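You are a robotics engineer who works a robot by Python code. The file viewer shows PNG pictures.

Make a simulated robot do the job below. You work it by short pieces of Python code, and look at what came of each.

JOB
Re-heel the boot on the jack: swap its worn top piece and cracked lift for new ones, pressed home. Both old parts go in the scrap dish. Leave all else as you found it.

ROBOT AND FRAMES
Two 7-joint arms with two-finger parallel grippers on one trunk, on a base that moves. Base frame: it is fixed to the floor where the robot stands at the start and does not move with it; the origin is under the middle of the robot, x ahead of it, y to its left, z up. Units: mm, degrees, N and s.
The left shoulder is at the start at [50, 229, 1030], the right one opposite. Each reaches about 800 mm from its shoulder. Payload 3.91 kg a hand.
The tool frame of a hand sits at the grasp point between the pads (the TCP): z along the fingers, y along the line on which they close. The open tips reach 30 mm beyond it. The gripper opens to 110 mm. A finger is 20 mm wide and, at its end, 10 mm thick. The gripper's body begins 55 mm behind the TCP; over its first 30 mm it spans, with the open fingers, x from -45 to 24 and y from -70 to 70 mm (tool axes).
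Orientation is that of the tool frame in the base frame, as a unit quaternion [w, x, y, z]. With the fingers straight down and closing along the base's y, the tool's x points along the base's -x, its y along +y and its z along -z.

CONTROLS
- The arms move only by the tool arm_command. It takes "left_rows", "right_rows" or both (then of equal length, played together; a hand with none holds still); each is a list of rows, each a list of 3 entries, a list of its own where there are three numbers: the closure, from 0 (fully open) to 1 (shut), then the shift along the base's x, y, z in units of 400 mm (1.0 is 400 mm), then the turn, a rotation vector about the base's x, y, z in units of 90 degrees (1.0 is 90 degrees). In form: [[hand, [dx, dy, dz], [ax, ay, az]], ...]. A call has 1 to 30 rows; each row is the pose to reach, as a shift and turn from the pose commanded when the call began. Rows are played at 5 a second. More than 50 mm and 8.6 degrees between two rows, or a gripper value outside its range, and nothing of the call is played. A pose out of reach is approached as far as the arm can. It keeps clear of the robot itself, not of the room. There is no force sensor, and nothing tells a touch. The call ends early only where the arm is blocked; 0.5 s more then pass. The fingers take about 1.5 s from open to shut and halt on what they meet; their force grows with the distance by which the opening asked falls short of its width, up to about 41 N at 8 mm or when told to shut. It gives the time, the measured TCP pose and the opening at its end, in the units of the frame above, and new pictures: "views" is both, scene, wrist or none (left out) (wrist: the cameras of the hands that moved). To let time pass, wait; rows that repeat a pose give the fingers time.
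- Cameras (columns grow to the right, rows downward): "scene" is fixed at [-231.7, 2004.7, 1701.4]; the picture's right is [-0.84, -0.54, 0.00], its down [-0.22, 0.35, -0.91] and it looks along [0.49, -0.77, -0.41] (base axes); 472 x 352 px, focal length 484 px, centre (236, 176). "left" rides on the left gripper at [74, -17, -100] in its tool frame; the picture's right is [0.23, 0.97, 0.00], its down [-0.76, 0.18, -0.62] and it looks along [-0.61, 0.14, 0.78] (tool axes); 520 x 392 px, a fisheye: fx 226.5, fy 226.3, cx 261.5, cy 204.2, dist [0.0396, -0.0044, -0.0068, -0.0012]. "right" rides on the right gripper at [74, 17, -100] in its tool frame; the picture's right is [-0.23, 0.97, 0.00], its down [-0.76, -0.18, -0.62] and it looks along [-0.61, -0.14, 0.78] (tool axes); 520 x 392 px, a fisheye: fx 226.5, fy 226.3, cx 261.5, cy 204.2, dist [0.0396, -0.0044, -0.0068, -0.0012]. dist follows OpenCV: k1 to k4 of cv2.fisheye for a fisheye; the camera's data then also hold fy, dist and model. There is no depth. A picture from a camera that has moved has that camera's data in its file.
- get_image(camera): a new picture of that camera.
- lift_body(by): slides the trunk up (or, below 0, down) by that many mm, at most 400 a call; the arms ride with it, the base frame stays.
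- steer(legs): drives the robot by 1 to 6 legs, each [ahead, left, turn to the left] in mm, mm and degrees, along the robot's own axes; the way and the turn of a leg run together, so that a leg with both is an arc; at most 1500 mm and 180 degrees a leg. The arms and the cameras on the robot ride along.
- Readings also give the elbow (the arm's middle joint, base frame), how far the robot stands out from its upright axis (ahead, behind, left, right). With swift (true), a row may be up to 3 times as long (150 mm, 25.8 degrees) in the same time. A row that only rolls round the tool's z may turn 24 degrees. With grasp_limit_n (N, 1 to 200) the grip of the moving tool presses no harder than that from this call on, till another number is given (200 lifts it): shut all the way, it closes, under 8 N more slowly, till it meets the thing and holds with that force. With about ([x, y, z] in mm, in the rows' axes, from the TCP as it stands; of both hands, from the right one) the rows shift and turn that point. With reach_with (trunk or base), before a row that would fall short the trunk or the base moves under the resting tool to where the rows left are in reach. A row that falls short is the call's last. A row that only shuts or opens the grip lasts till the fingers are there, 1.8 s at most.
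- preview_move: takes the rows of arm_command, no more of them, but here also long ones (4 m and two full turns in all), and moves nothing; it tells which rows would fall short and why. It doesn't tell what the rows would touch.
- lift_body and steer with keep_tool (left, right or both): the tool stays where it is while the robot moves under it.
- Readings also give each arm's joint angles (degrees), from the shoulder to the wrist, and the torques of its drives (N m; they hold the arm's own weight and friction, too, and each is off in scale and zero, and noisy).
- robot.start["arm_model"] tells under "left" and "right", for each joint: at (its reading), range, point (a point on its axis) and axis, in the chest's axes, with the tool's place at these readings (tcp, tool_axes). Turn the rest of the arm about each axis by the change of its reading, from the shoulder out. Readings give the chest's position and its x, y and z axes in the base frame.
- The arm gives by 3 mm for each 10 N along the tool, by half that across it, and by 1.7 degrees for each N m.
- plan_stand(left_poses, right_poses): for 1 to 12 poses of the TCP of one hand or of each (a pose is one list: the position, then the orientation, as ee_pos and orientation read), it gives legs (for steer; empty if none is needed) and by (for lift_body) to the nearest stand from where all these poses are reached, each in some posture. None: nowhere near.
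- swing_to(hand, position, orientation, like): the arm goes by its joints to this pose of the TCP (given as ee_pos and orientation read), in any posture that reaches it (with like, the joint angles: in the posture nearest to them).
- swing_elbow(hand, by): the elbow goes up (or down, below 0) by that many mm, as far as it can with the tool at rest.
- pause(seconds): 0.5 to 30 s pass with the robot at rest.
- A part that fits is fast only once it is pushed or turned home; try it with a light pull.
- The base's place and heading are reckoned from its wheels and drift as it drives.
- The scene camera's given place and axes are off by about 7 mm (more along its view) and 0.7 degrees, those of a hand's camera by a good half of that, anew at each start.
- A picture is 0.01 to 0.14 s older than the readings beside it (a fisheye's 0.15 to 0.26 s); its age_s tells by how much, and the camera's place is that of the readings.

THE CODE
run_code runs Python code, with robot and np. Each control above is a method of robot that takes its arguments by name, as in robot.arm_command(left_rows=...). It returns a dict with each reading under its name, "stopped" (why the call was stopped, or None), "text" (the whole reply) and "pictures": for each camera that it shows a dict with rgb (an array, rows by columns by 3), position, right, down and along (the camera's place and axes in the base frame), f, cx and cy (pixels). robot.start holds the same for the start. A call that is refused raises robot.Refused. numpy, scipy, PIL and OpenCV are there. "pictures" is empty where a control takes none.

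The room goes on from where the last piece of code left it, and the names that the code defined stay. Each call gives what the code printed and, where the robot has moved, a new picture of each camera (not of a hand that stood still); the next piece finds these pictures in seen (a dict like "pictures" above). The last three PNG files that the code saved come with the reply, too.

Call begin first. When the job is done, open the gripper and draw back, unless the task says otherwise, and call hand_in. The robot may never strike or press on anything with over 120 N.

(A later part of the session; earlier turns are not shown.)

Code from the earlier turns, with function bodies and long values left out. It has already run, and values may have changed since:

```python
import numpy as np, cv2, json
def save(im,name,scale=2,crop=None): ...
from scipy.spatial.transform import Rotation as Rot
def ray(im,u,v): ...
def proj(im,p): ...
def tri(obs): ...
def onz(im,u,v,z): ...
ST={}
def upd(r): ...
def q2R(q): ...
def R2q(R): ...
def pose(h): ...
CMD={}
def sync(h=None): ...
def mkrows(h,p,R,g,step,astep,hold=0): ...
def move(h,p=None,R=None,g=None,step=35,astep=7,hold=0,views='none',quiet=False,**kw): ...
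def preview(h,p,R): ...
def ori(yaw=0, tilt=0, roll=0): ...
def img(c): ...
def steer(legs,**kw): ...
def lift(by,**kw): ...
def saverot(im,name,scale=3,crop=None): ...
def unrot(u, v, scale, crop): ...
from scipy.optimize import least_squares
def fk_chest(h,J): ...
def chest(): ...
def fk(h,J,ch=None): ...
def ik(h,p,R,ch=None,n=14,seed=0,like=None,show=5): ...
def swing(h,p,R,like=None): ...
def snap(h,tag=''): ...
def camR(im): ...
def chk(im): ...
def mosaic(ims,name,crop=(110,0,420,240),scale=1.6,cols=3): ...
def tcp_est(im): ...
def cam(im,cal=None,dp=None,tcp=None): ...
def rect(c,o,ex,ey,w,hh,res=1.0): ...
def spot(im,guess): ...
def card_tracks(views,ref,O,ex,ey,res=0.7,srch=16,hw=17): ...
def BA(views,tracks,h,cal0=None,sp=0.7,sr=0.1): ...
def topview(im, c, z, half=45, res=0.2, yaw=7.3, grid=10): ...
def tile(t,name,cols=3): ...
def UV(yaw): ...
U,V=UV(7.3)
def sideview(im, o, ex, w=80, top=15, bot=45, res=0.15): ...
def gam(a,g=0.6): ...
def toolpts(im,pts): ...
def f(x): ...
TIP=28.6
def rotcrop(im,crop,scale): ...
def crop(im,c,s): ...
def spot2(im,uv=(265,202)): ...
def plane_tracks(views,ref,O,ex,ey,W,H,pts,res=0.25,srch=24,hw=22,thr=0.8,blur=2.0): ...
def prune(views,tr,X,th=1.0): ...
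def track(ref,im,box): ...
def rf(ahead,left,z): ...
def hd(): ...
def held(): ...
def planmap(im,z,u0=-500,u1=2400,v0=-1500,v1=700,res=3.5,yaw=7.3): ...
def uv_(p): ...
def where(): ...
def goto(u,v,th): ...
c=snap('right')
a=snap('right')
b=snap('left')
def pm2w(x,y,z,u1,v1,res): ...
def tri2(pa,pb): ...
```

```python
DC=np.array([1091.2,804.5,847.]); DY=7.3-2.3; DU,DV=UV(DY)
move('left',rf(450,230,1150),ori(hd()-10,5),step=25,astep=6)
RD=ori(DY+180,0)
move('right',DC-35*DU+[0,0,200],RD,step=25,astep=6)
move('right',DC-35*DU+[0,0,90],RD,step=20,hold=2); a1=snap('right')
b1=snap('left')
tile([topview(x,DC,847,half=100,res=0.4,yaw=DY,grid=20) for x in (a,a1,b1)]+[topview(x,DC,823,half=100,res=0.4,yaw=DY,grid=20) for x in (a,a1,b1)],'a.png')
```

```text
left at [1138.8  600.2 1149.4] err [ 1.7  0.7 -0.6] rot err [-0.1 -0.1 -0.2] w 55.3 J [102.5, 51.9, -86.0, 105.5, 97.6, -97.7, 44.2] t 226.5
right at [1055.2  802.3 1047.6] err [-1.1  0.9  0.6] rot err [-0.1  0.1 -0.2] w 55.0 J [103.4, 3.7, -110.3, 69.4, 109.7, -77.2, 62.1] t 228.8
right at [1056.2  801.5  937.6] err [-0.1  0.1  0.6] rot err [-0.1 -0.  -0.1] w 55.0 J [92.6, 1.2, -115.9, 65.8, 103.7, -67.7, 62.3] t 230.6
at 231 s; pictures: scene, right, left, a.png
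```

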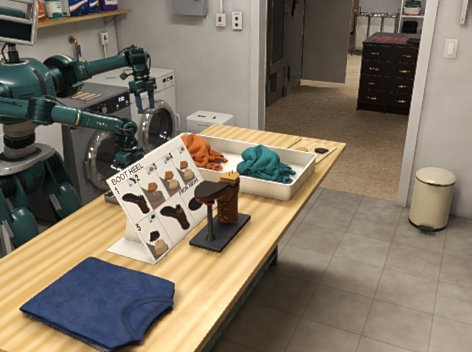

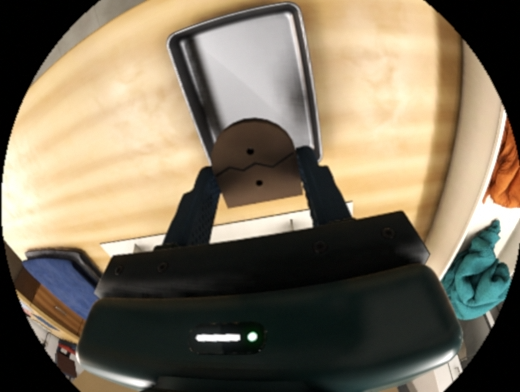

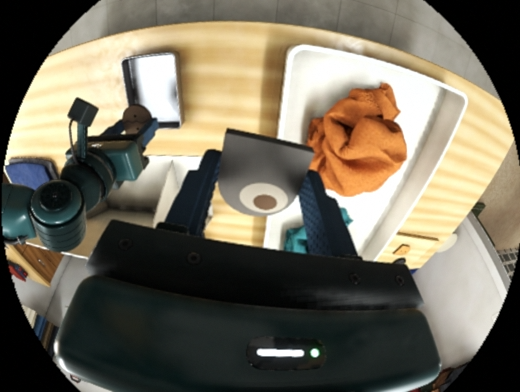

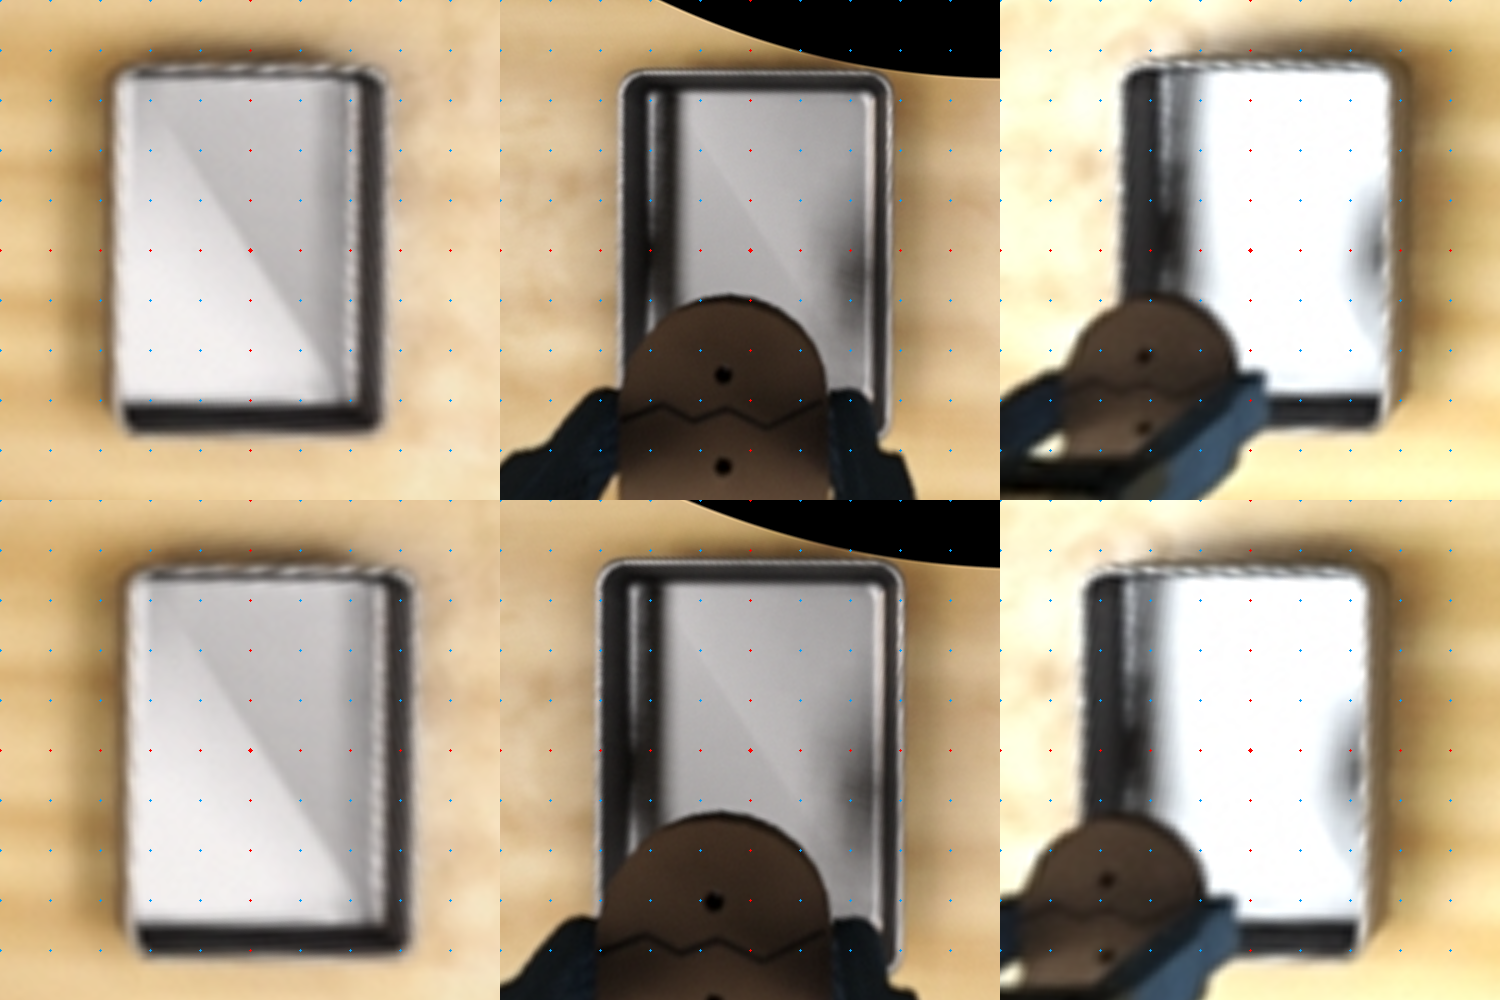

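```python
pd=DC-36*DU-2*DV
move('right',[pd[0],pd[1],875],RD,step=15,hold=1); print(ST['right_joint torques'])
for z in (860,856):
    move('right',[pd[0],pd[1],z],RD,step=4,hold=2); print(ST['right_joint torques'])
s1=snap('right')
move('right',g=1-64/110,hold=5); s2=snap('right')
move('right',[pd[0],pd[1],930],RD,step=12,hold=1); s3=snap('right')
mosaic([s1,s2,s3],'a.png')
```

```text
right at [1056.   800.5  873.8] err [ 0.5  1.1 -1.2] rot err [-0.1  0.1 -0.2] w 55.0 J [86.0, -1.8, -119.2, 59.4, 101.9, -63.0, 60.5] t 232.1
[19.01, -0.96, 6.57, -1.24, -0.07, 0.1, -0.06]
right at [1056.1  799.   860.9] err [ 0.6 -0.4  0.9] rot err [-0.1 -0.  -0.1] w 55.0 J [83.8, -2.7, -119.3, 56.8, 101.2, -62.4, 59.4] t 233.4
[19.75, -0.55, 6.38, -0.67, 0.02, -0.01, 0.02]
right at [1055.2  799.4  855.6] err [-0.3  0.  -0.4] rot err [-0.1  0.1 -0.1] w 55.0 J [83.4, -2.9, -119.4, 56.3, 101.0, -62.2, 59.2] t 234.1
[18.97, -0.92, 6.27, -1.16, -0.01, -0.07, -0.06]
right at [1055.1  799.4  855.5] err [-0.4  0.  -0.5] rot err [-0.1  0.1 -0.1] w 63.9 J [83.4, -2.9, -119.4, 56.2, 101.0, -62.2, 59.2] t 235.7
right at [1055.4  799.3  930.5] err [-0.1 -0.1  0.5] rot err [-0.1  0.1 -0.1] w 63.9 J [90.5, 0.6, -115.3, 64.0, 102.0, -67.5, 62.0] t 237.6
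at 238 s; pictures: scene, right, a.png
```

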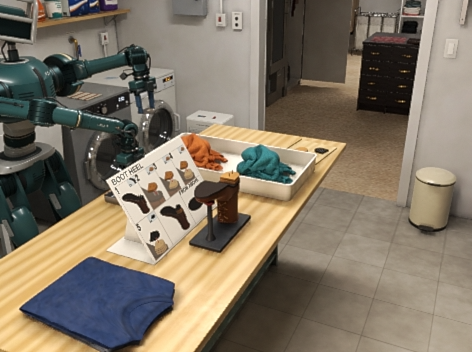

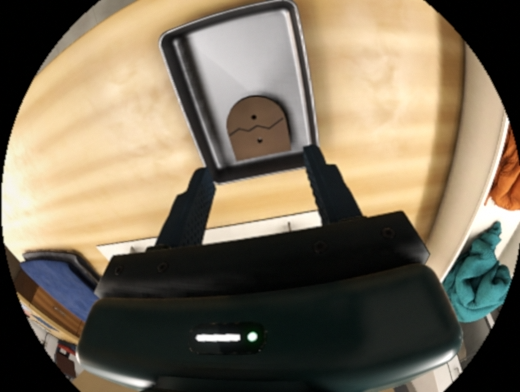

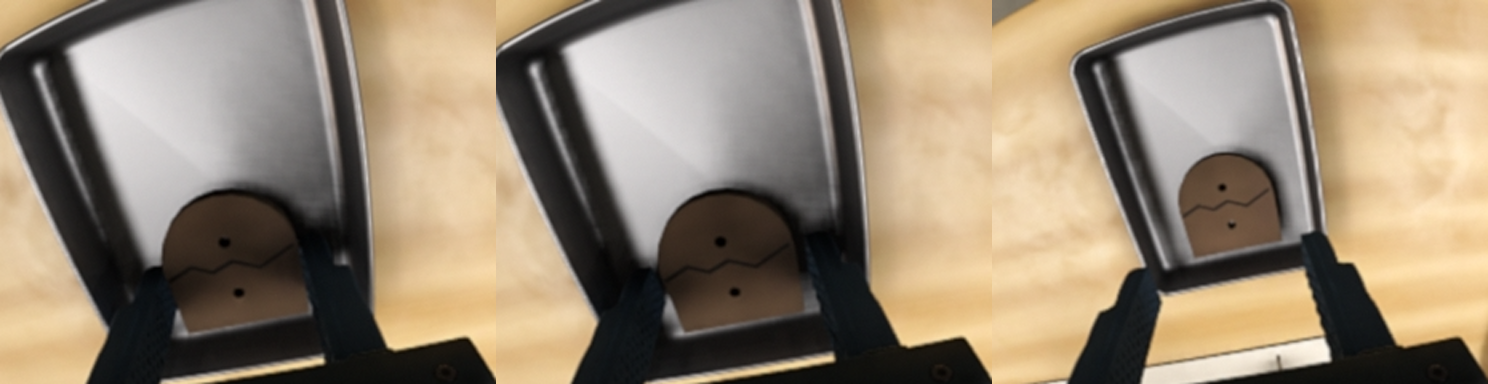

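```python
move('right',[pd[0]+20,pd[1],1050],RD,step=30)
move('right',rf(450,-240,1150),ori(hd()+10,5),g=0,step=35)
pd=DC+38*DU-2*DV
move('left',[pd[0],pd[1],1050],RD,step=25,astep=6)
move('left',[pd[0],pd[1],930],RD,step=20,hold=2); b2=snap('left')
tile([topview(b2,DC,z,half=100,res=0.4,yaw=DY,grid=20) for z in (847,832)],'a.png',2)
```

```text
right at [1075.5  799.8 1048.7] err [-0.   0.4 -1.3] rot err [-0.1  0.1 -0.2] w 63.9 J [102.6, 5.2, -108.3, 74.6, 106.9, -77.2, 66.6] t 239.0
right at [1089.4 1066.4 1151.2] err [-0.3 -0.6  1.2] rot err [-0.   0.1 -0. ] w 110.0 J [119.4, 52.7, -108.5, 105.9, 104.8, -86.6, 40.7] t 241.2
left at [1130.2  805.7 1051.5] err [ 1.  -0.1  1.5] rot err [-0.  -0.  -0.2] w 55.3 J [94.1, 18.5, -94.1, 95.2, 93.6, -86.8, 75.5] t 243.7
left at [1129.   804.4  929.3] err [-0.2 -1.4 -0.7] rot err [-0.  -0.  -0.2] w 55.3 J [81.8, 16.9, -100.7, 90.9, 81.7, -77.1, 74.6] t 245.4
at 245 s; pictures: scene, right, left, a.png
```

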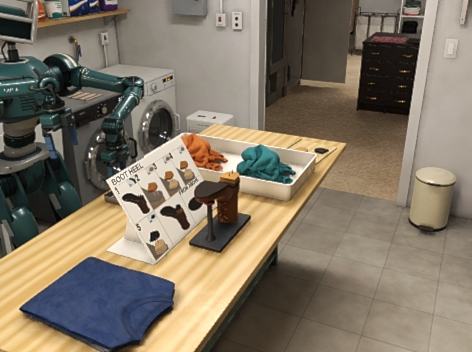

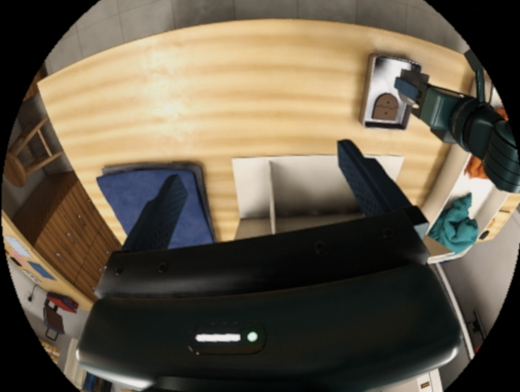

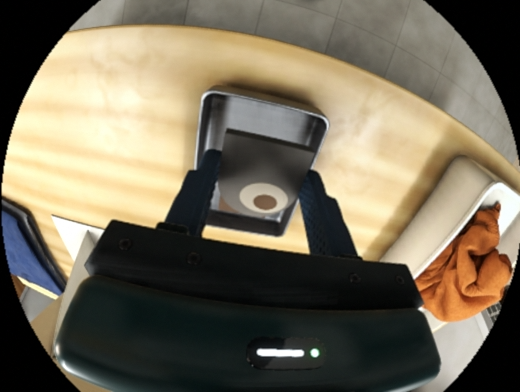

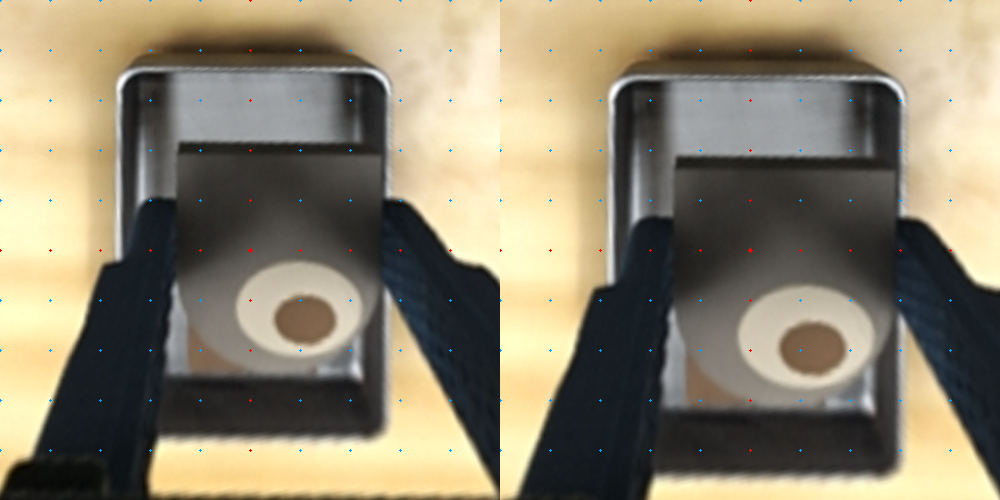

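```python
pd=pd-1*DU
move('left',[pd[0],pd[1],875],RD,step=15,hold=1); print(ST['left_joint torques'])
for z in (861,856):
    move('left',[pd[0],pd[1],z],RD,step=4,hold=2); print(ST['left_joint torques'])
s1=snap('left')
move('left',g=1-64/110,hold=5); s2=snap('left')
move('left',[pd[0],pd[1],930],RD,step=12,hold=1)
move('left',[pd[0]-30,pd[1],1010],RD,step=25,hold=1); s3=snap('left')
mosaic([s1,s2,s3],'a.png')
```

```text
left at [1128.6  806.3  875.5] err [0.4 0.6 0.5] rot err [-0.  -0.  -0.2] w 55.3 J [76.3, 14.9, -104.0, 85.6, 77.5, -71.9, 73.2] t 246.7
[9.44, -0.73, 5.56, 0.92, 0.11, 0.11, 0.01]
left at [1128.   805.4  861.1] err [-0.2 -0.3  0.1] rot err [-0.  -0.  -0.2] w 55.3 J [74.7, 14.3, -104.5, 83.9, 76.5, -70.7, 72.7] t 248.0
[9.82, -0.18, 5.43, 1.63, 0.04, 0.1, 0.08]
left at [1128.5  804.5  857.4] err [ 0.3 -1.2  1.4] rot err [-0.  -0.  -0.2] w 55.3 J [74.3, 14.2, -104.6, 83.4, 76.1, -70.4, 72.5] t 248.9
[9.27, -0.67, 5.2, 1.75, 0.11, 0.25, 0.09]
left at [1128.6  804.7  857.4] err [ 0.4 -1.   1.4] rot err [-0.   0.1  0.2] w 64.1 J [74.2, 14.2, -104.6, 83.4, 76.1, -70.4, 72.8] t 250.5
left at [1128.4  805.3  931.2] err [ 0.2 -0.4  1.2] rot err [-0.   0.1  0.2] w 64.1 J [81.9, 16.7, -100.9, 90.6, 81.9, -76.9, 74.7] t 252.6
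left at [1098.   805.4 1011.6] err [-0.2 -0.3  1.6] rot err [-0.   0.1  0.2] w 64.1 J [90.4, 15.8, -96.9, 86.8, 90.8, -83.2, 70.2] t 253.9
at 254 s; pictures: scene, left, a.png
```

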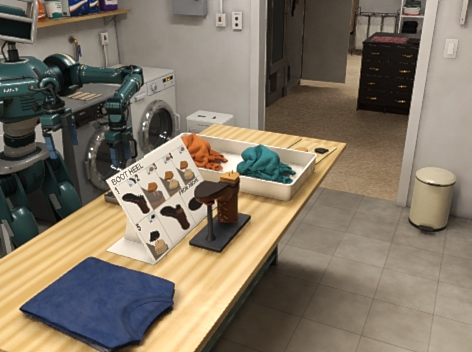

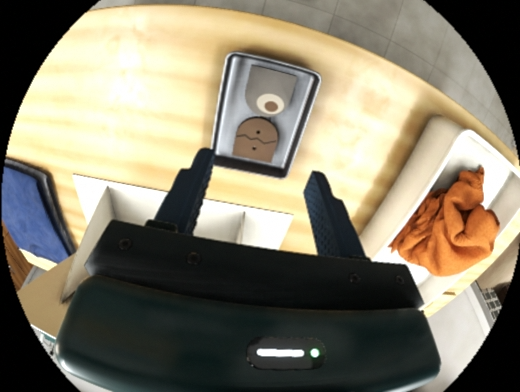

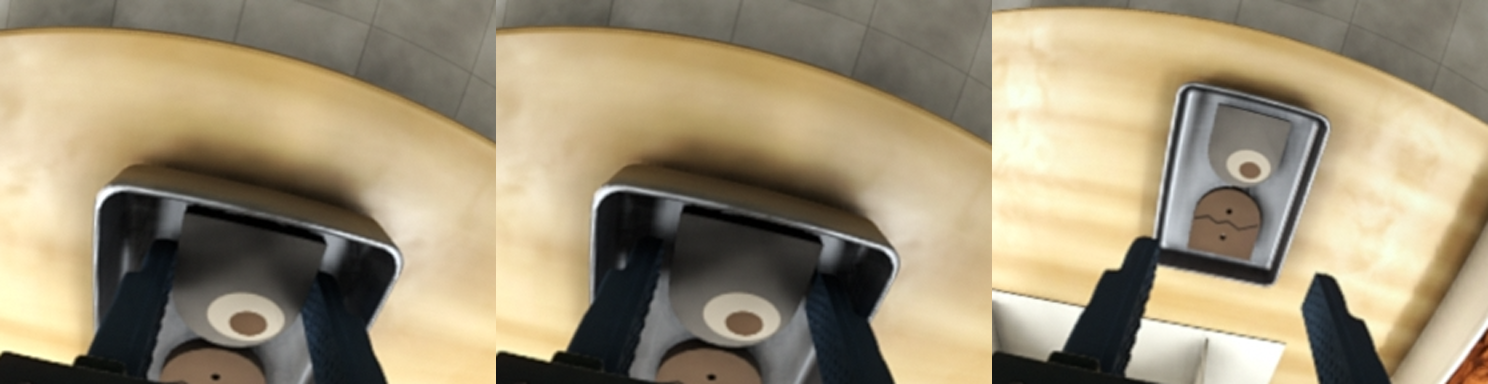

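```python
move('left',rf(470,60,1120),RD,step=35)
move('left',rf(450,140,1190),ori(hd()-10,0),g=0,step=35)
move('right',rf(450,-140,1190),ori(hd()+10,0),step=35)
for w in [(1640,-120,178.5),(1635,-310,164),(1525,-570,134),(1265,-670,104),(1100,-670,89),(700,-665,89)]:
    if not goto(*w): break
a=snap('right'); b=snap('left')
tile([planmap(a,820,200,1500,-700,600,2),planmap(b,820,200,1500,-700,600,2)],'a.png',2)
```

```text
left at [1101.8  768.  1120.4] err [1.7 1.5 0.4] rot err [-0.   0.1  0.2] w 64.1 J [99.3, 22.1, -89.2, 89.7, 98.6, -94.2, 67.2] t 255.2
left at [1128.9  688.8 1190.7] err [ 0.8 -0.1  0.7] rot err [-0.1  0.2 -0. ] w 109.5 J [106.0, 35.0, -85.0, 96.2, 104.7, -102.4, 53.4] t 256.6
right at [1099.6  966.8 1192.5] err [-0.2 -0.7  2.5] rot err [ 0.1  0.  -0.1] w 110.0 J [121.1, 34.5, -104.9, 96.4, 115.4, -91.0, 48.8] t 257.9
goto (1640, -120, 178.5) -> (1636, -122, -183.0) w 109.5 110.0 t 265.0
goto (1635, -310, 164) -> (1633, -302, 164.0) w 109.5 110.0 t 267.3
goto (1525, -570, 134) -> (1524, -572, 134.4) w 109.5 110.0 t 270.3
goto (1265, -670, 104) -> (1268, -670, 104.4) w 109.5 110.0 t 273.4
goto (1100, -670, 89) -> (1104, -674, 89.5) w 109.5 110.0 t 275.5
goto (700, -665, 89) -> (701, -660, 88.9) w 109.5 110.0 t 279.4
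at 279 s; pictures: scene, right, left, a.png
```

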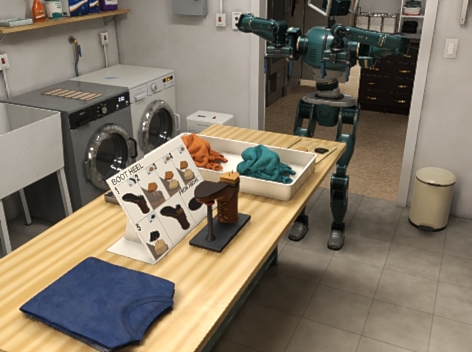

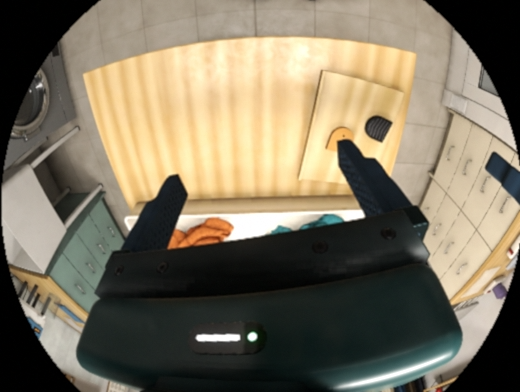

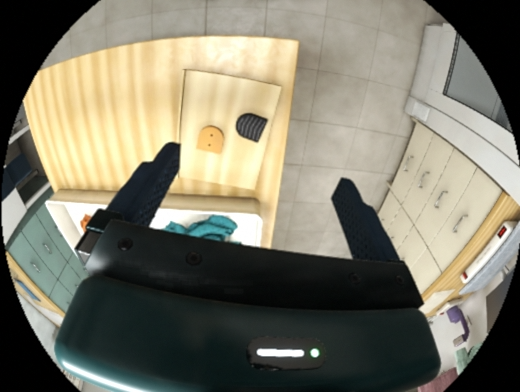

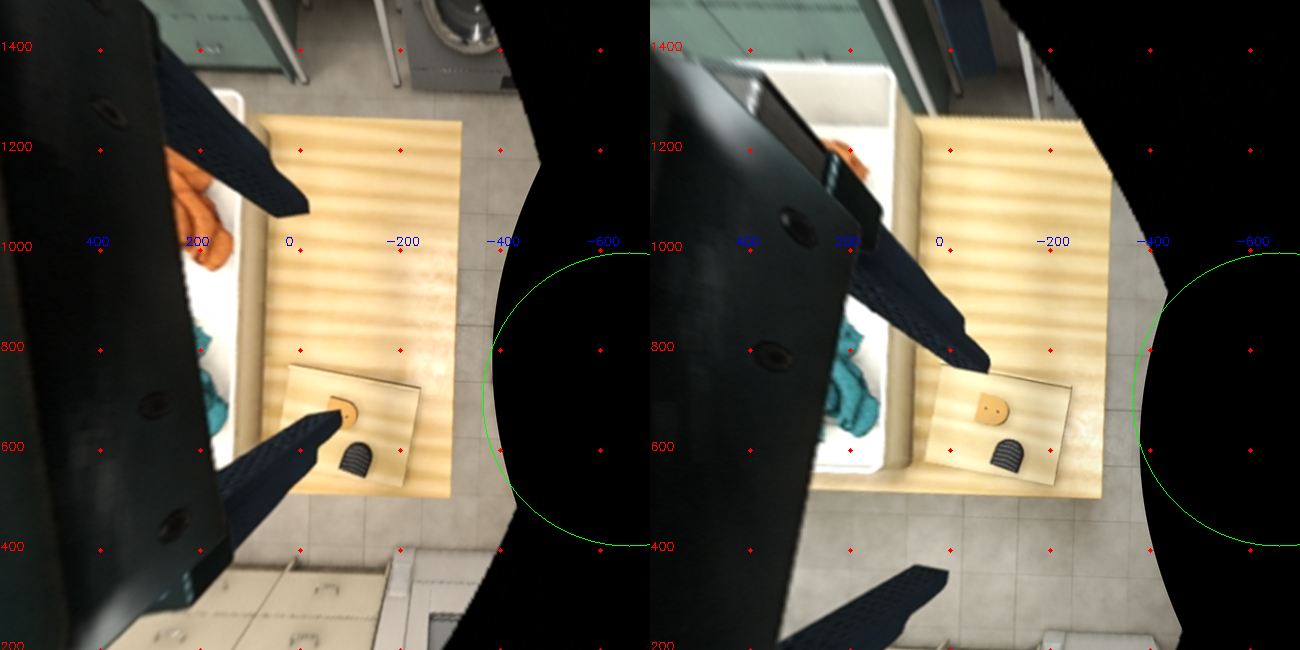

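```python
for w in [(500,-675,73),(235,-570,43),(140,-300,13),(165,-100,-1.8)]:
    if not goto(*w): break
a=snap('right'); b=snap('left')
tile([planmap(a,826,450,850,-320,120,0.6),planmap(b,826,450,850,-320,120,0.6)],'a.png',2)
```

```text
goto (500, -675, 73) -> (501, -676, 73.6) w 109.5 110.0 t 281.9
goto (235, -570, 43) -> (233, -565, 43.3) w 109.5 110.0 t 285.1
goto (140, -300, 13) -> (141, -306, 12.5) w 109.5 110.0 t 288.3
goto (165, -100, -1.8) -> (167, -95, -1.2) w 109.5 110.0 t 290.8
at 291 s; pictures: scene, right, left, a.png
```

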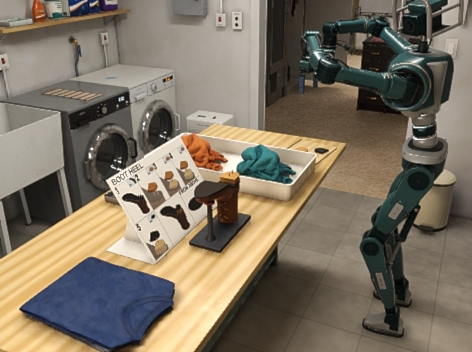

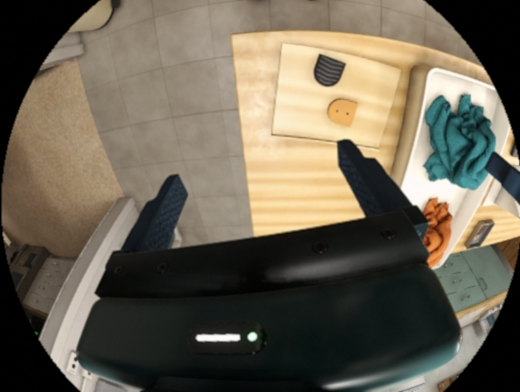

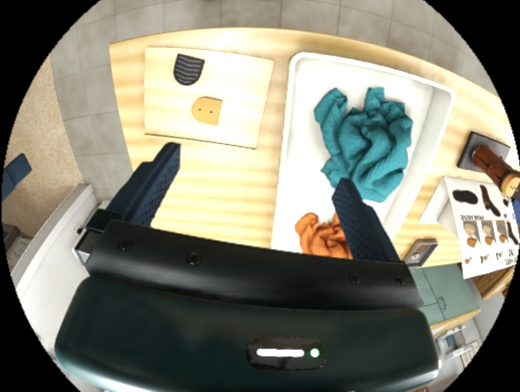

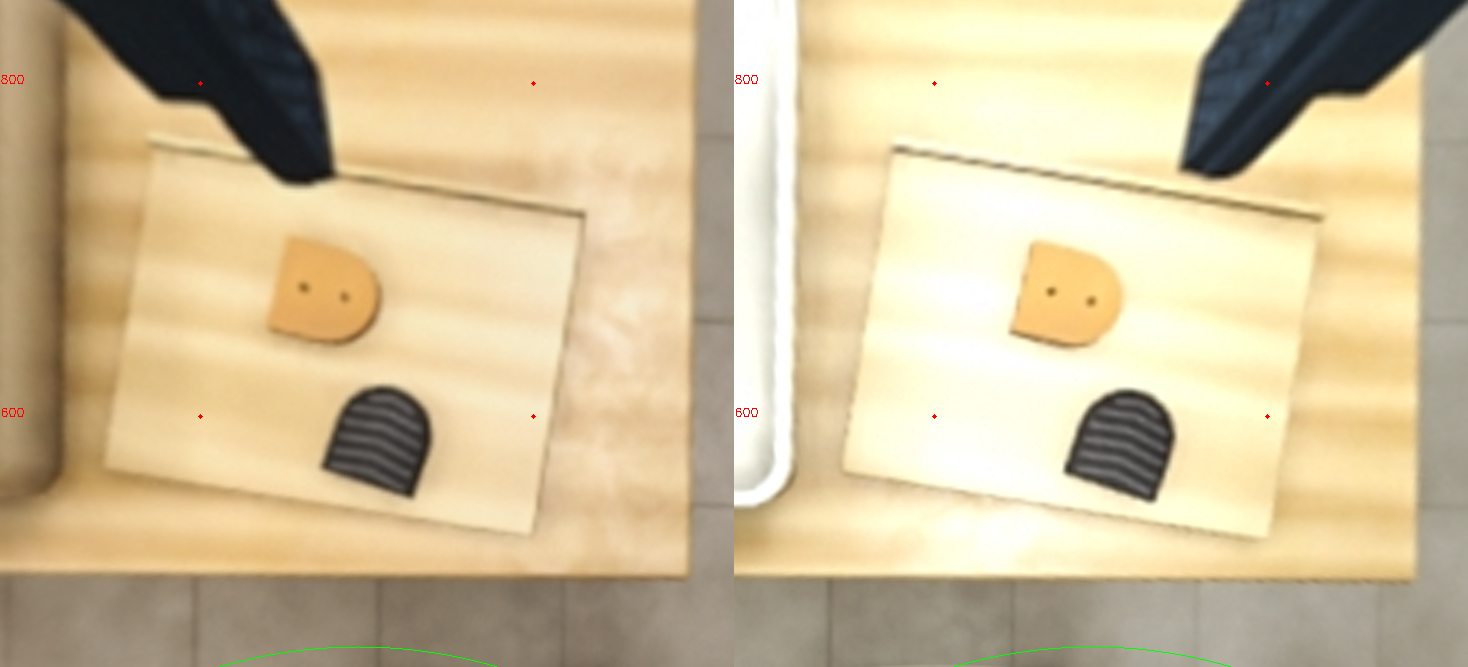

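```python
lift(-100)
LC=673.6*U-78.6*V+[0,0,837.5]; LY=-6.1
TC=585*U-110*V+[0,0,837.5]; TY=7.3-18.4
move('left',rf(430,250,1090),ori(hd()-10,0))
NV=[]
for p,R in [(LC+[0,0,170],ori(30,0)),(LC+[0,0,90],ori(0,0)),(LC+[0,0,90],ori(50,15)),(LC+[0,0,130],ori(LY+90,0)),(LC+[0,0,65],ori(LY+90,0))]:
    move('right',p,R,hold=2); NV.append(snap('right'))
tile([topview(x,LC,837.5,yaw=LY) for x in NV],'a.png')
```

```text
chest [175.0, -70.6, 1136.2] [-356.0, 147.0]
left at [ 580.   223.3 1091.7] err [0.8 1.6 1.7] rot err [ 0.1 -0.1 -0.1] w 109.5 J [105.2, 53.6, -82.8, 103.6, 103.6, -106.5, 42.6] t 294.3
right at [ 678.6    8.1 1006.2] err [ 0.5  0.5 -1.3] rot err [-0.3 -0.1 -0.2] w 110.0 J [106.9, 2.7, -105.3, 67.5, 111.1, -84.1, 37.5] t 296.4
right at [678.8   8.1 927.3] err [ 0.7  0.5 -0.2] rot err [-0.2  0.1 -0.1] w 110.0 J [101.6, 1.9, -111.9, 69.0, 109.1, -74.9, 68.3] t 297.9
right at [678.8   7.8 927.6] err [0.7 0.2 0.1] rot err [-0.2 -0.2 -0.1] w 110.0 J [101.3, 11.2, -110.0, 84.8, 95.5, -60.5, 28.7] t 300.0
right at [678.8   8.  964.9] err [ 0.7  0.4 -2.6] rot err [-0.  -0.3 -0.1] w 110.0 J [102.0, 3.6, -105.1, 69.6, 106.1, -81.0, -14.6] t 302.0
right at [679.5   5.3 900.8] err [ 1.4 -2.3 -1.7] rot err [-0.  -0.3 -0.2] w 110.0 J [96.3, 2.8, -109.0, 69.0, 102.6, -75.0, -14.3] t 303.0
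at 303 s; pictures: scene, right, left, a.png
```

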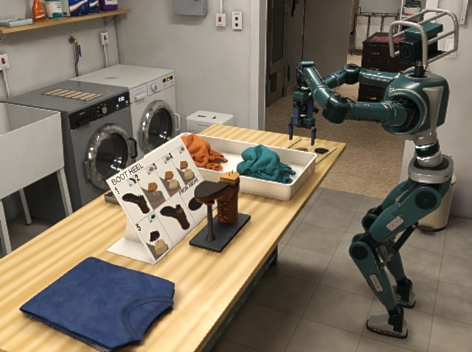

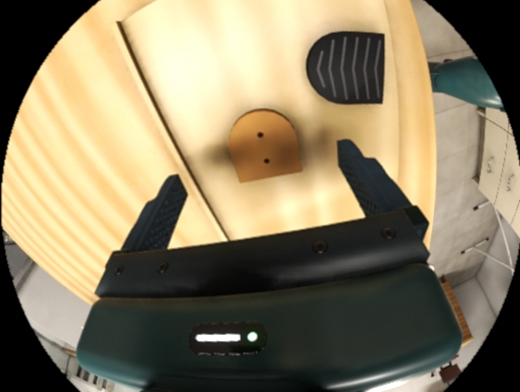

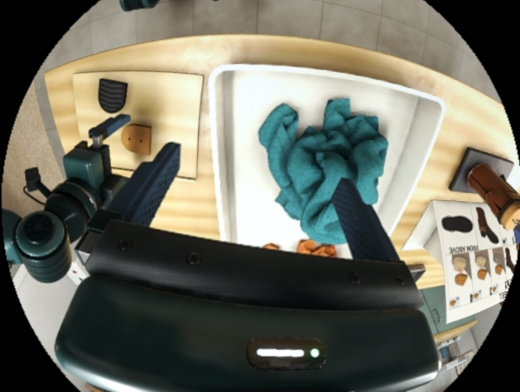

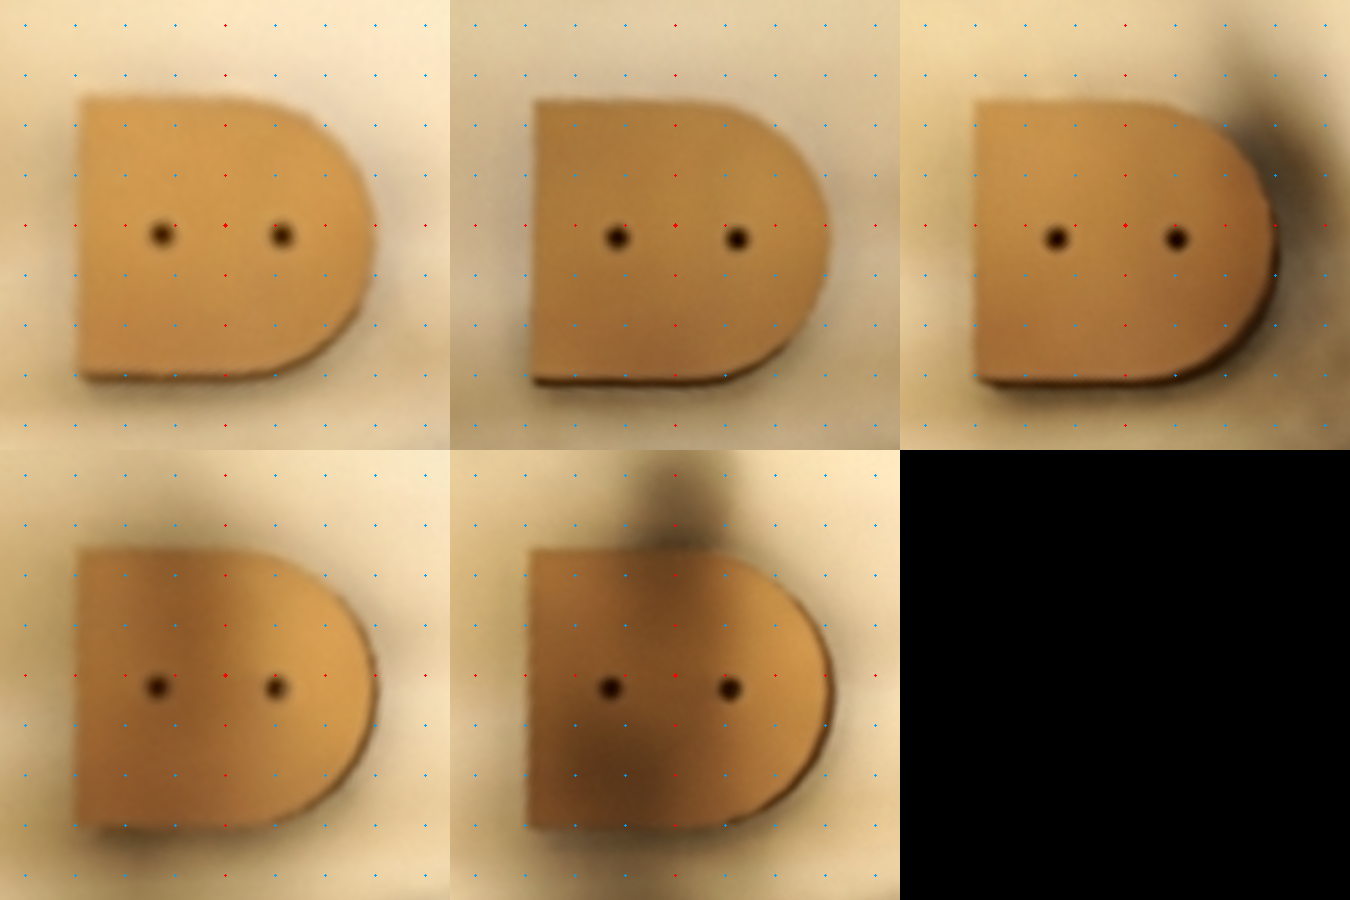

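```python
def blob(im,X,z_r=5.0,res=0.1):
    # centroid of a dark spot near the point X, on the level plane through X; gives the pixel
    o=np.array(X)+[-z_r,-z_r,0]; a,_=rect(cam(im),o,np.array([1.,0,0]),np.array([0,1.,0]),2*z_r,2*z_r,res)
    g=a[...,0].astype(float); bg=np.median(np.r_[g[0],g[-1],g[:,0],g[:,-1]]); w=np.clip(bg-g-0.35*(bg-g.min()),0,None)
    yy,xx=np.mgrid[:g.shape[0],:g.shape[1]]
    return proj(cam(im),o+[(w*xx).sum()/w.sum()*res,(w*yy).sum()/w.sum()*res,0])
LU,LV=UV(LY); Hs=[]
for s in (1,-1):
    X=LC-2.5*LU+(1.3+12*s)*LV
    p,e=tri([(cam(im),*blob(im,X)) for im in NV]); Hs.append(p); print(p,e)
d=Hs[0]-Hs[1]; print(np.linalg.norm(d),np.degrees(np.arctan2(d[1],d[0]))-90)
for im in NV:
    h2=[onz(cam(im),*blob(im,X),Hs[0][2]) for X in Hs]; d=h2[0]-h2[1]; print((h2[0]+h2[1])/2,np.linalg.norm(d).round(2))
```

```text
[676.5  20.1 839.7] [0.5, 0.7, 0.8, 0.6, 0.4]
[673.7  -3.4 840.1] [0.5, 0.8, 0.6, 0.8, 0.3]
23.669600757089242 -6.794698428516838
[675.65   8.4  839.7 ] 23.75
[674.65   7.75 839.7 ] 23.65
[674.6   8.8 839.7] 23.74
[675.6    8.95 839.7 ] 23.25
[675.2    8.05 839.7 ] 23.44
at 303 s; pictures: none, as the robot has not moved
```

```python
LY=-6.6; LU,LV=UV(LY); LM=np.array([675.2,8.3,839.8])
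pg=LM+3*LV+[0,0,-7.6+TIP]; RG=ori(LY+90,0)
move('right',pg+[-0.5,0.8,20],RG,g=1-72/110,step=15,hold=3)
move('right',pg+[-0.5,0.8,1.0],RG,step=5,hold=3); print(ST['right_joint torques'])
a=snap('right'); print(tcp_est(a)[0]-pg, fk('right',a['J'])[0]-pg)
def intool(im,uv,z):
    c=cam(im,tcp=(np.zeros(3),Rot.identity())); o,d=ray(c,*uv); return o+d*(z-o[2])/d[2]
hp=[blob(a,X) for X in Hs]; ht=np.array([intool(a,uv,21.0) for uv in hp]); print(ht.round(2),np.linalg.norm(ht[0]-ht[1]))
save(a,'a.png',5,(180,90,350,230))
```

```text
right at [677.   10.3 880.2] err [ 2.  -1.8 -0.6] rot err [-0.2 -0.3 -0. ] w 74.1 J [93.9, 1.7, -109.7, 67.9, 101.1, -73.6, -13.4] t 304.5
right at [676.1  11.4 861.5] err [ 1.1 -0.7 -0.3] rot err [-0.1 -0.2 -0. ] w 72.0 J [91.8, 1.1, -110.3, 66.8, 99.7, -72.2, -13.5] t 305.9
[19.62, 0.69, 7.32, -0.21, -0.05, 0.01, 0.03]
[0.66341783 0.69363968 0.14282766] [0.06241977 0.03132863 0.70773444]
[[-7.55  1.01 21.  ]
 [15.79  0.82 21.  ]] 23.33368134935277
at 306 s; pictures: scene, right, a.png
```

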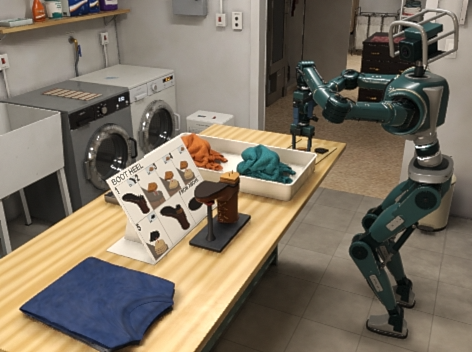

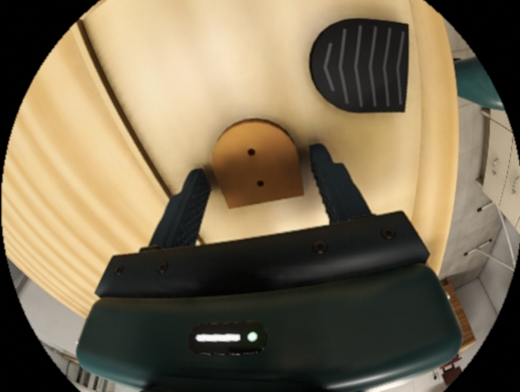

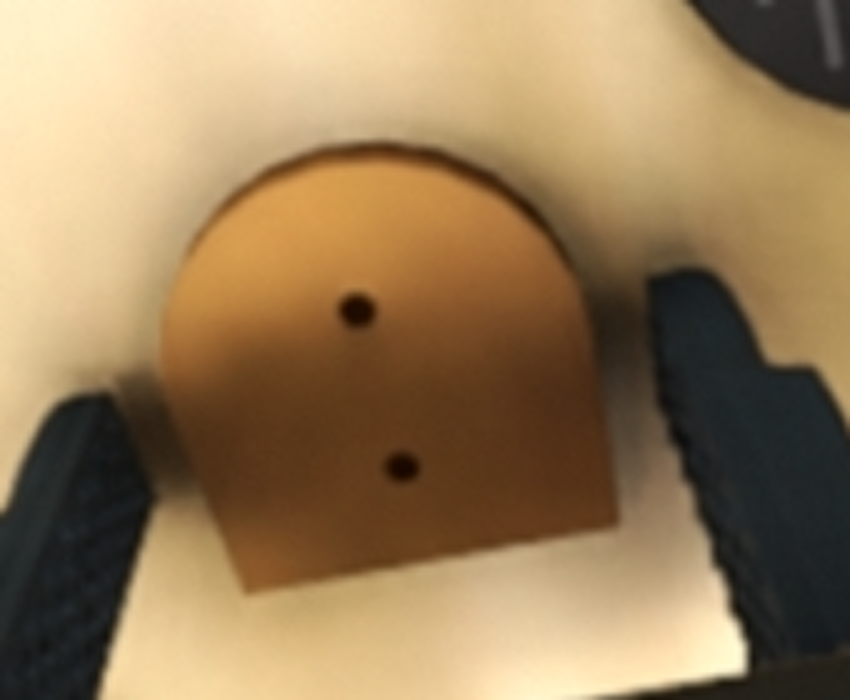

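```python
move('right',CMD['right'][0]+[-0.7,0,-0.6],hold=1)
move('right',g=1,hold=6,grasp_limit_n=25); N0=snap('right')
def holes_px(im,guess):
    out=[]
    for u,v in guess:
        g=cv2.resize(im['rgb'][int(v)-7:int(v)+8,int(u)-7:int(u)+8,0].astype(np.float32),None,fx=8,fy=8,interpolation=cv2.INTER_CUBIC)
        bg=np.median(np.r_[g[0],g[-1],g[:,0],g[:,-1]]); w=np.clip(bg-g-0.35*(bg-g.min()),0,None); yy,xx=np.mgrid[:120,:120]
        out.append([int(u)-7+((w*xx).sum()/w.sum()+.5)/8-.5,int(v)-7+((w*yy).sum()/w.sum()+.5)/8-.5])
    return np.array(out).round(2)
G=[(260,183),(251,152)]
print(holes_px(N0,G).tolist())
for dz in (4,8,30):
    move('right',CMD['right'][0]+[0,0,dz],step=2+dz/5,hold=2); print(holes_px(snap('right'),G).tolist())
    if ST['right_width']<50: break
```

```text
right at [674.5  11.3 860.6] err [ 0.2 -0.8 -0.6] rot err [-0.1 -0.2 -0. ] w 72.0 J [91.8, 1.3, -110.3, 67.2, 99.6, -72.2, -13.3] t 306.4
right at [676.4  11.8 860.8] err [ 2.1 -0.3 -0.4] rot err [-0.2 -0.3 -0. ] w 55.0 J [91.7, 1.2, -110.3, 67.1, 99.5, -72.1, -13.3] t 308.8
[[258.98, 183.73], [250.01, 152.8]]
right at [675.3  11.4 864.5] err [ 1.  -0.7 -0.7] rot err [-0.2 -0.3 -0. ] w 55.0 J [92.1, 1.4, -110.0, 67.4, 99.7, -72.6, -13.2] t 309.7
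[[258.93, 183.73], [250.01, 152.82]]
right at [673.6  11.9 871.8] err [-0.7 -0.2 -1.4] rot err [-0.1 -0.2 -0. ] w 55.0 J [92.8, 1.7, -109.4, 68.1, 99.9, -73.2, -12.9] t 310.8
[[258.88, 183.67], [250.02, 152.78]]
right at [674.8  11.7 901.2] err [ 0.5 -0.4 -2. ] rot err [-0.1 -0.2 -0. ] w 55.0 J [97.1, 2.0, -108.9, 69.1, 103.5, -75.4, -13.1] t 312.2
[[258.94, 183.73], [250.04, 152.74]]
at 312 s; pictures: scene, right
```

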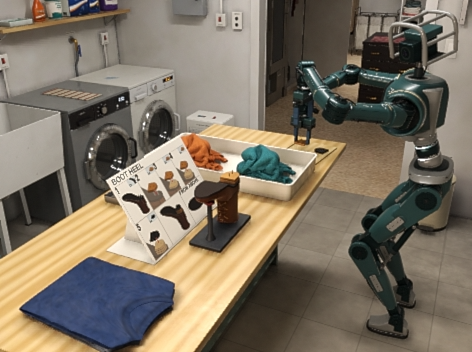

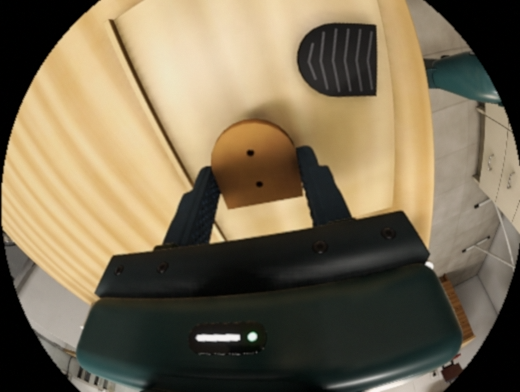

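```python
move('right',CMD['right'][0]+[0,0,80],step=20)
move('right',rf(570,-175,1070),ori(hd()+60,0),step=25,astep=6,hold=1); print(holes_px(snap('right'),G).tolist())
TC=585*U-110*V+[0,0,839.8]
TV=[]
for p,R in [(TC+[0,0,170],ori(TY-20,0)),(TC+[0,0,90],ori(TY-60,10)),(TC+[0,0,90],ori(TY+30,0)),(TC+[0,0,120],ori(TY,0)),(TC+[0,0,65],ori(TY,0))]:
    move('left',p,R,hold=2); TV.append(snap('left'))
tile([gam(topview(x,TC,839.8,yaw=TY+90)) for x in TV],'a.png')
```

```text
right at [674.2  10.7 982.3] err [-0.1 -1.4 -0.9] rot err [-0.2 -0.3 -0. ] w 55.0 J [104.1, 3.2, -104.2, 69.6, 107.7, -82.8, -13.9] t 313.4
right at [ 764.5 -187.2 1067.8] err [ 0.9 -1.3 -2.2] rot err [-0.  -0.2 -0.2] w 55.0 J [110.9, 24.5, -103.9, 63.2, 109.0, -94.2, -23.0] t 316.0
[[258.93, 183.51], [249.99, 152.58]]
left at [ 595.8  -33.1 1009.7] err [ 1.6  1.7 -0.1] rot err [ 0.   0.1 -0.2] w 109.5 J [97.7, 14.4, -87.2, 94.6, 97.9, -94.2, 43.4] t 318.1
left at [594.3 -33.3 929.6] err [ 0.1  1.5 -0.2] rot err [0.1 0.2 0. ] w 109.5 J [86.5, 20.7, -90.1, 101.6, 86.0, -79.3, 4.0] t 319.8
left at [594.2 -33.6 927.7] err [-0.   1.2 -2.1] rot err [-0.1  0.1 -0.1] w 109.5 J [87.4, 14.6, -90.5, 95.8, 87.5, -89.1, 94.1] t 323.1
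left at [594.4 -34.3 958.9] err [ 0.2  0.5 -0.9] rot err [0.  0.  0.1] w 109.5 J [89.8, 14.4, -87.6, 95.6, 90.1, -92.3, 64.1] t 324.6
left at [595.9 -35.5 902.2] err [ 1.7 -0.7 -2.6] rot err [0.  0.1 0.1] w 109.5 J [85.1, 14.3, -92.4, 95.1, 85.0, -86.9, 64.1] t 325.5
at 326 s; pictures: scene, right, left, a.png
```

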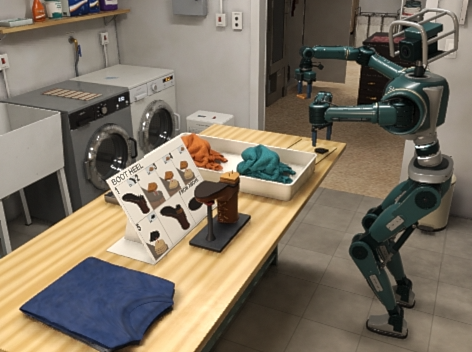

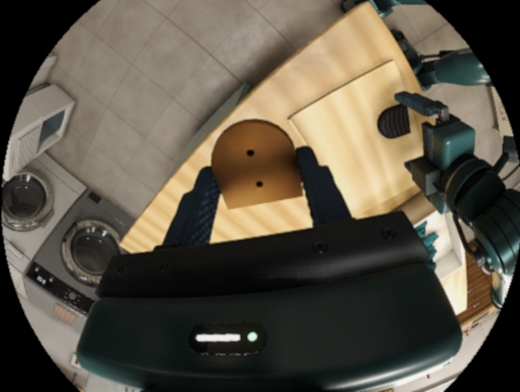

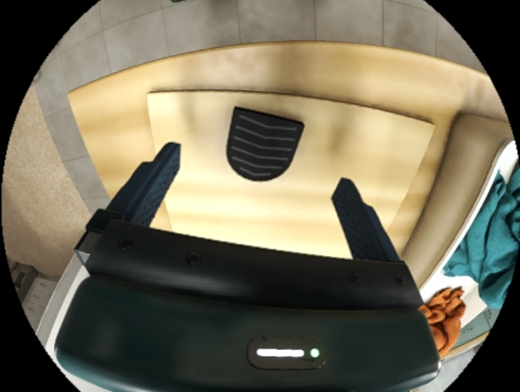

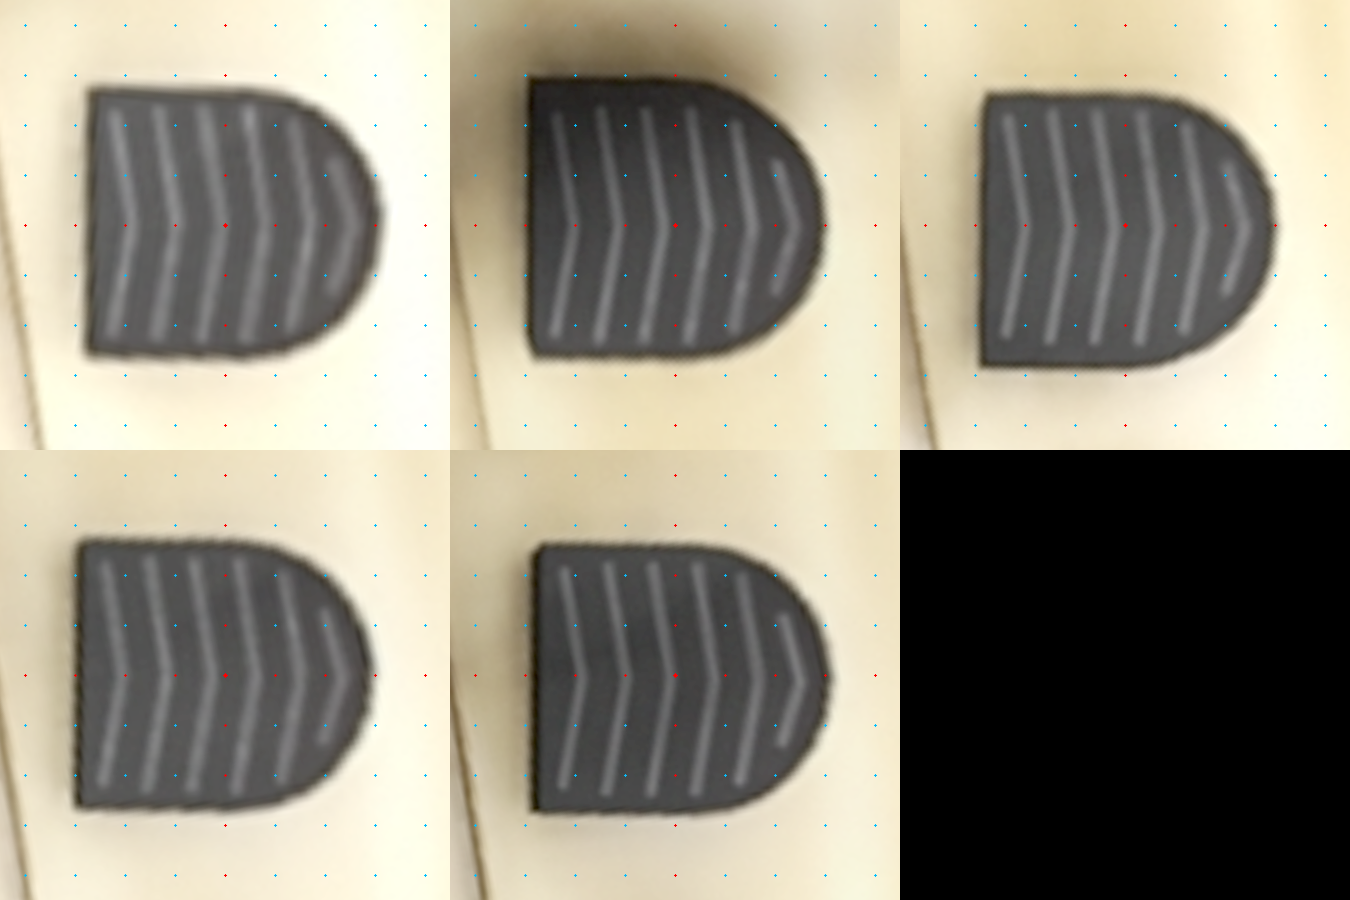

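```python
def BAfix(views,tracks,sp=0.7,sr=0.12):
    nv=len(views)
    idx=[[k for k,t in enumerate(tracks) if i in t[1]] for i in range(nv)]
    obs=[np.array([tracks[k][1][i] for k in idx[i]]) for i in range(nv)]
    base=[tcp_est(im) for im in views]
    def f(x):
        dps=x[:6*nv].reshape(nv,6); X=x[6*nv:].reshape(-1,3); r=[]
        for i in range(nv):
            r+= [dps[i,:3]/sp,dps[i,3:]/sr]
            if len(idx[i]): r.append(((proj(cam(views[i],None,dps[i],base[i]),X[idx[i]])-obs[i])/0.2).ravel())
        return np.concatenate(r)
    s=least_squares(f,np.r_[np.zeros(6*nv),np.array([t[0] for t in tracks]).ravel()],loss='soft_l1',f_scale=2,max_nfev=30)
    dps=s.x[:6*nv].reshape(nv,6)
    for im,b,d in zip(views,base,dps): im['est']=(b[0]+d[:3],Rot.from_rotvec(d[3:],degrees=True)*b[1])
    print('rms',np.sqrt(np.mean(s.fun**2)).round(2))
    return s.x[6*nv:].reshape(-1,3),dps
TU,TVv=UV(TY+90)
o_=TC+45*TU+45*TVv
tr=plane_tracks(TV,4,o_,-TVv,-TU,90,90,[(26.5,46),(35.5,46),(44.5,46),(53,46),(61.5,46),(70,46),(32,25),(41,25),(32,67),(41,67)],srch=14,hw=16,thr=0.7,blur=1.5); print([len(t[1]) for t in tr])
X,dps=BAfix(TV,tr); print(X.round(1)); print(dps.round(1))
zt=X[:,2].mean()
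tile([gam(topview(x,TC,zt-0.3,yaw=TY+90)) for x in TV],'a.png')
```

```text
[5, 5, 5, 5, 5, 5, 5, 5, 5, 5]
rms 0.47
[[574.9 -31.5 840.2]
 [583.9 -33.1 840. ]
 [592.8 -34.9 839.9]
 [601.2 -36.4 839.6]
 [609.8 -38.2 839.1]
 [618.2 -39.8 839.3]
 [584.3 -12.1 840.6]
 [593.1 -13.9 840.7]
 [576.4 -52.9 840.2]
 [585.2 -54.8 840.1]]
[[-0.9 -0.3  0.  -0.   0.1 -0. ]
 [ 0.5 -0.2 -0.1 -0.  -0.   0. ]
 [ 0.2  0.1  0.4  0.  -0.  -0. ]
 [ 0.7 -0.3  0.1 -0.  -0.   0. ]
 [-0.6  0.8 -0.4  0.  -0.  -0. ]]
at 326 s; pictures: a.png
```

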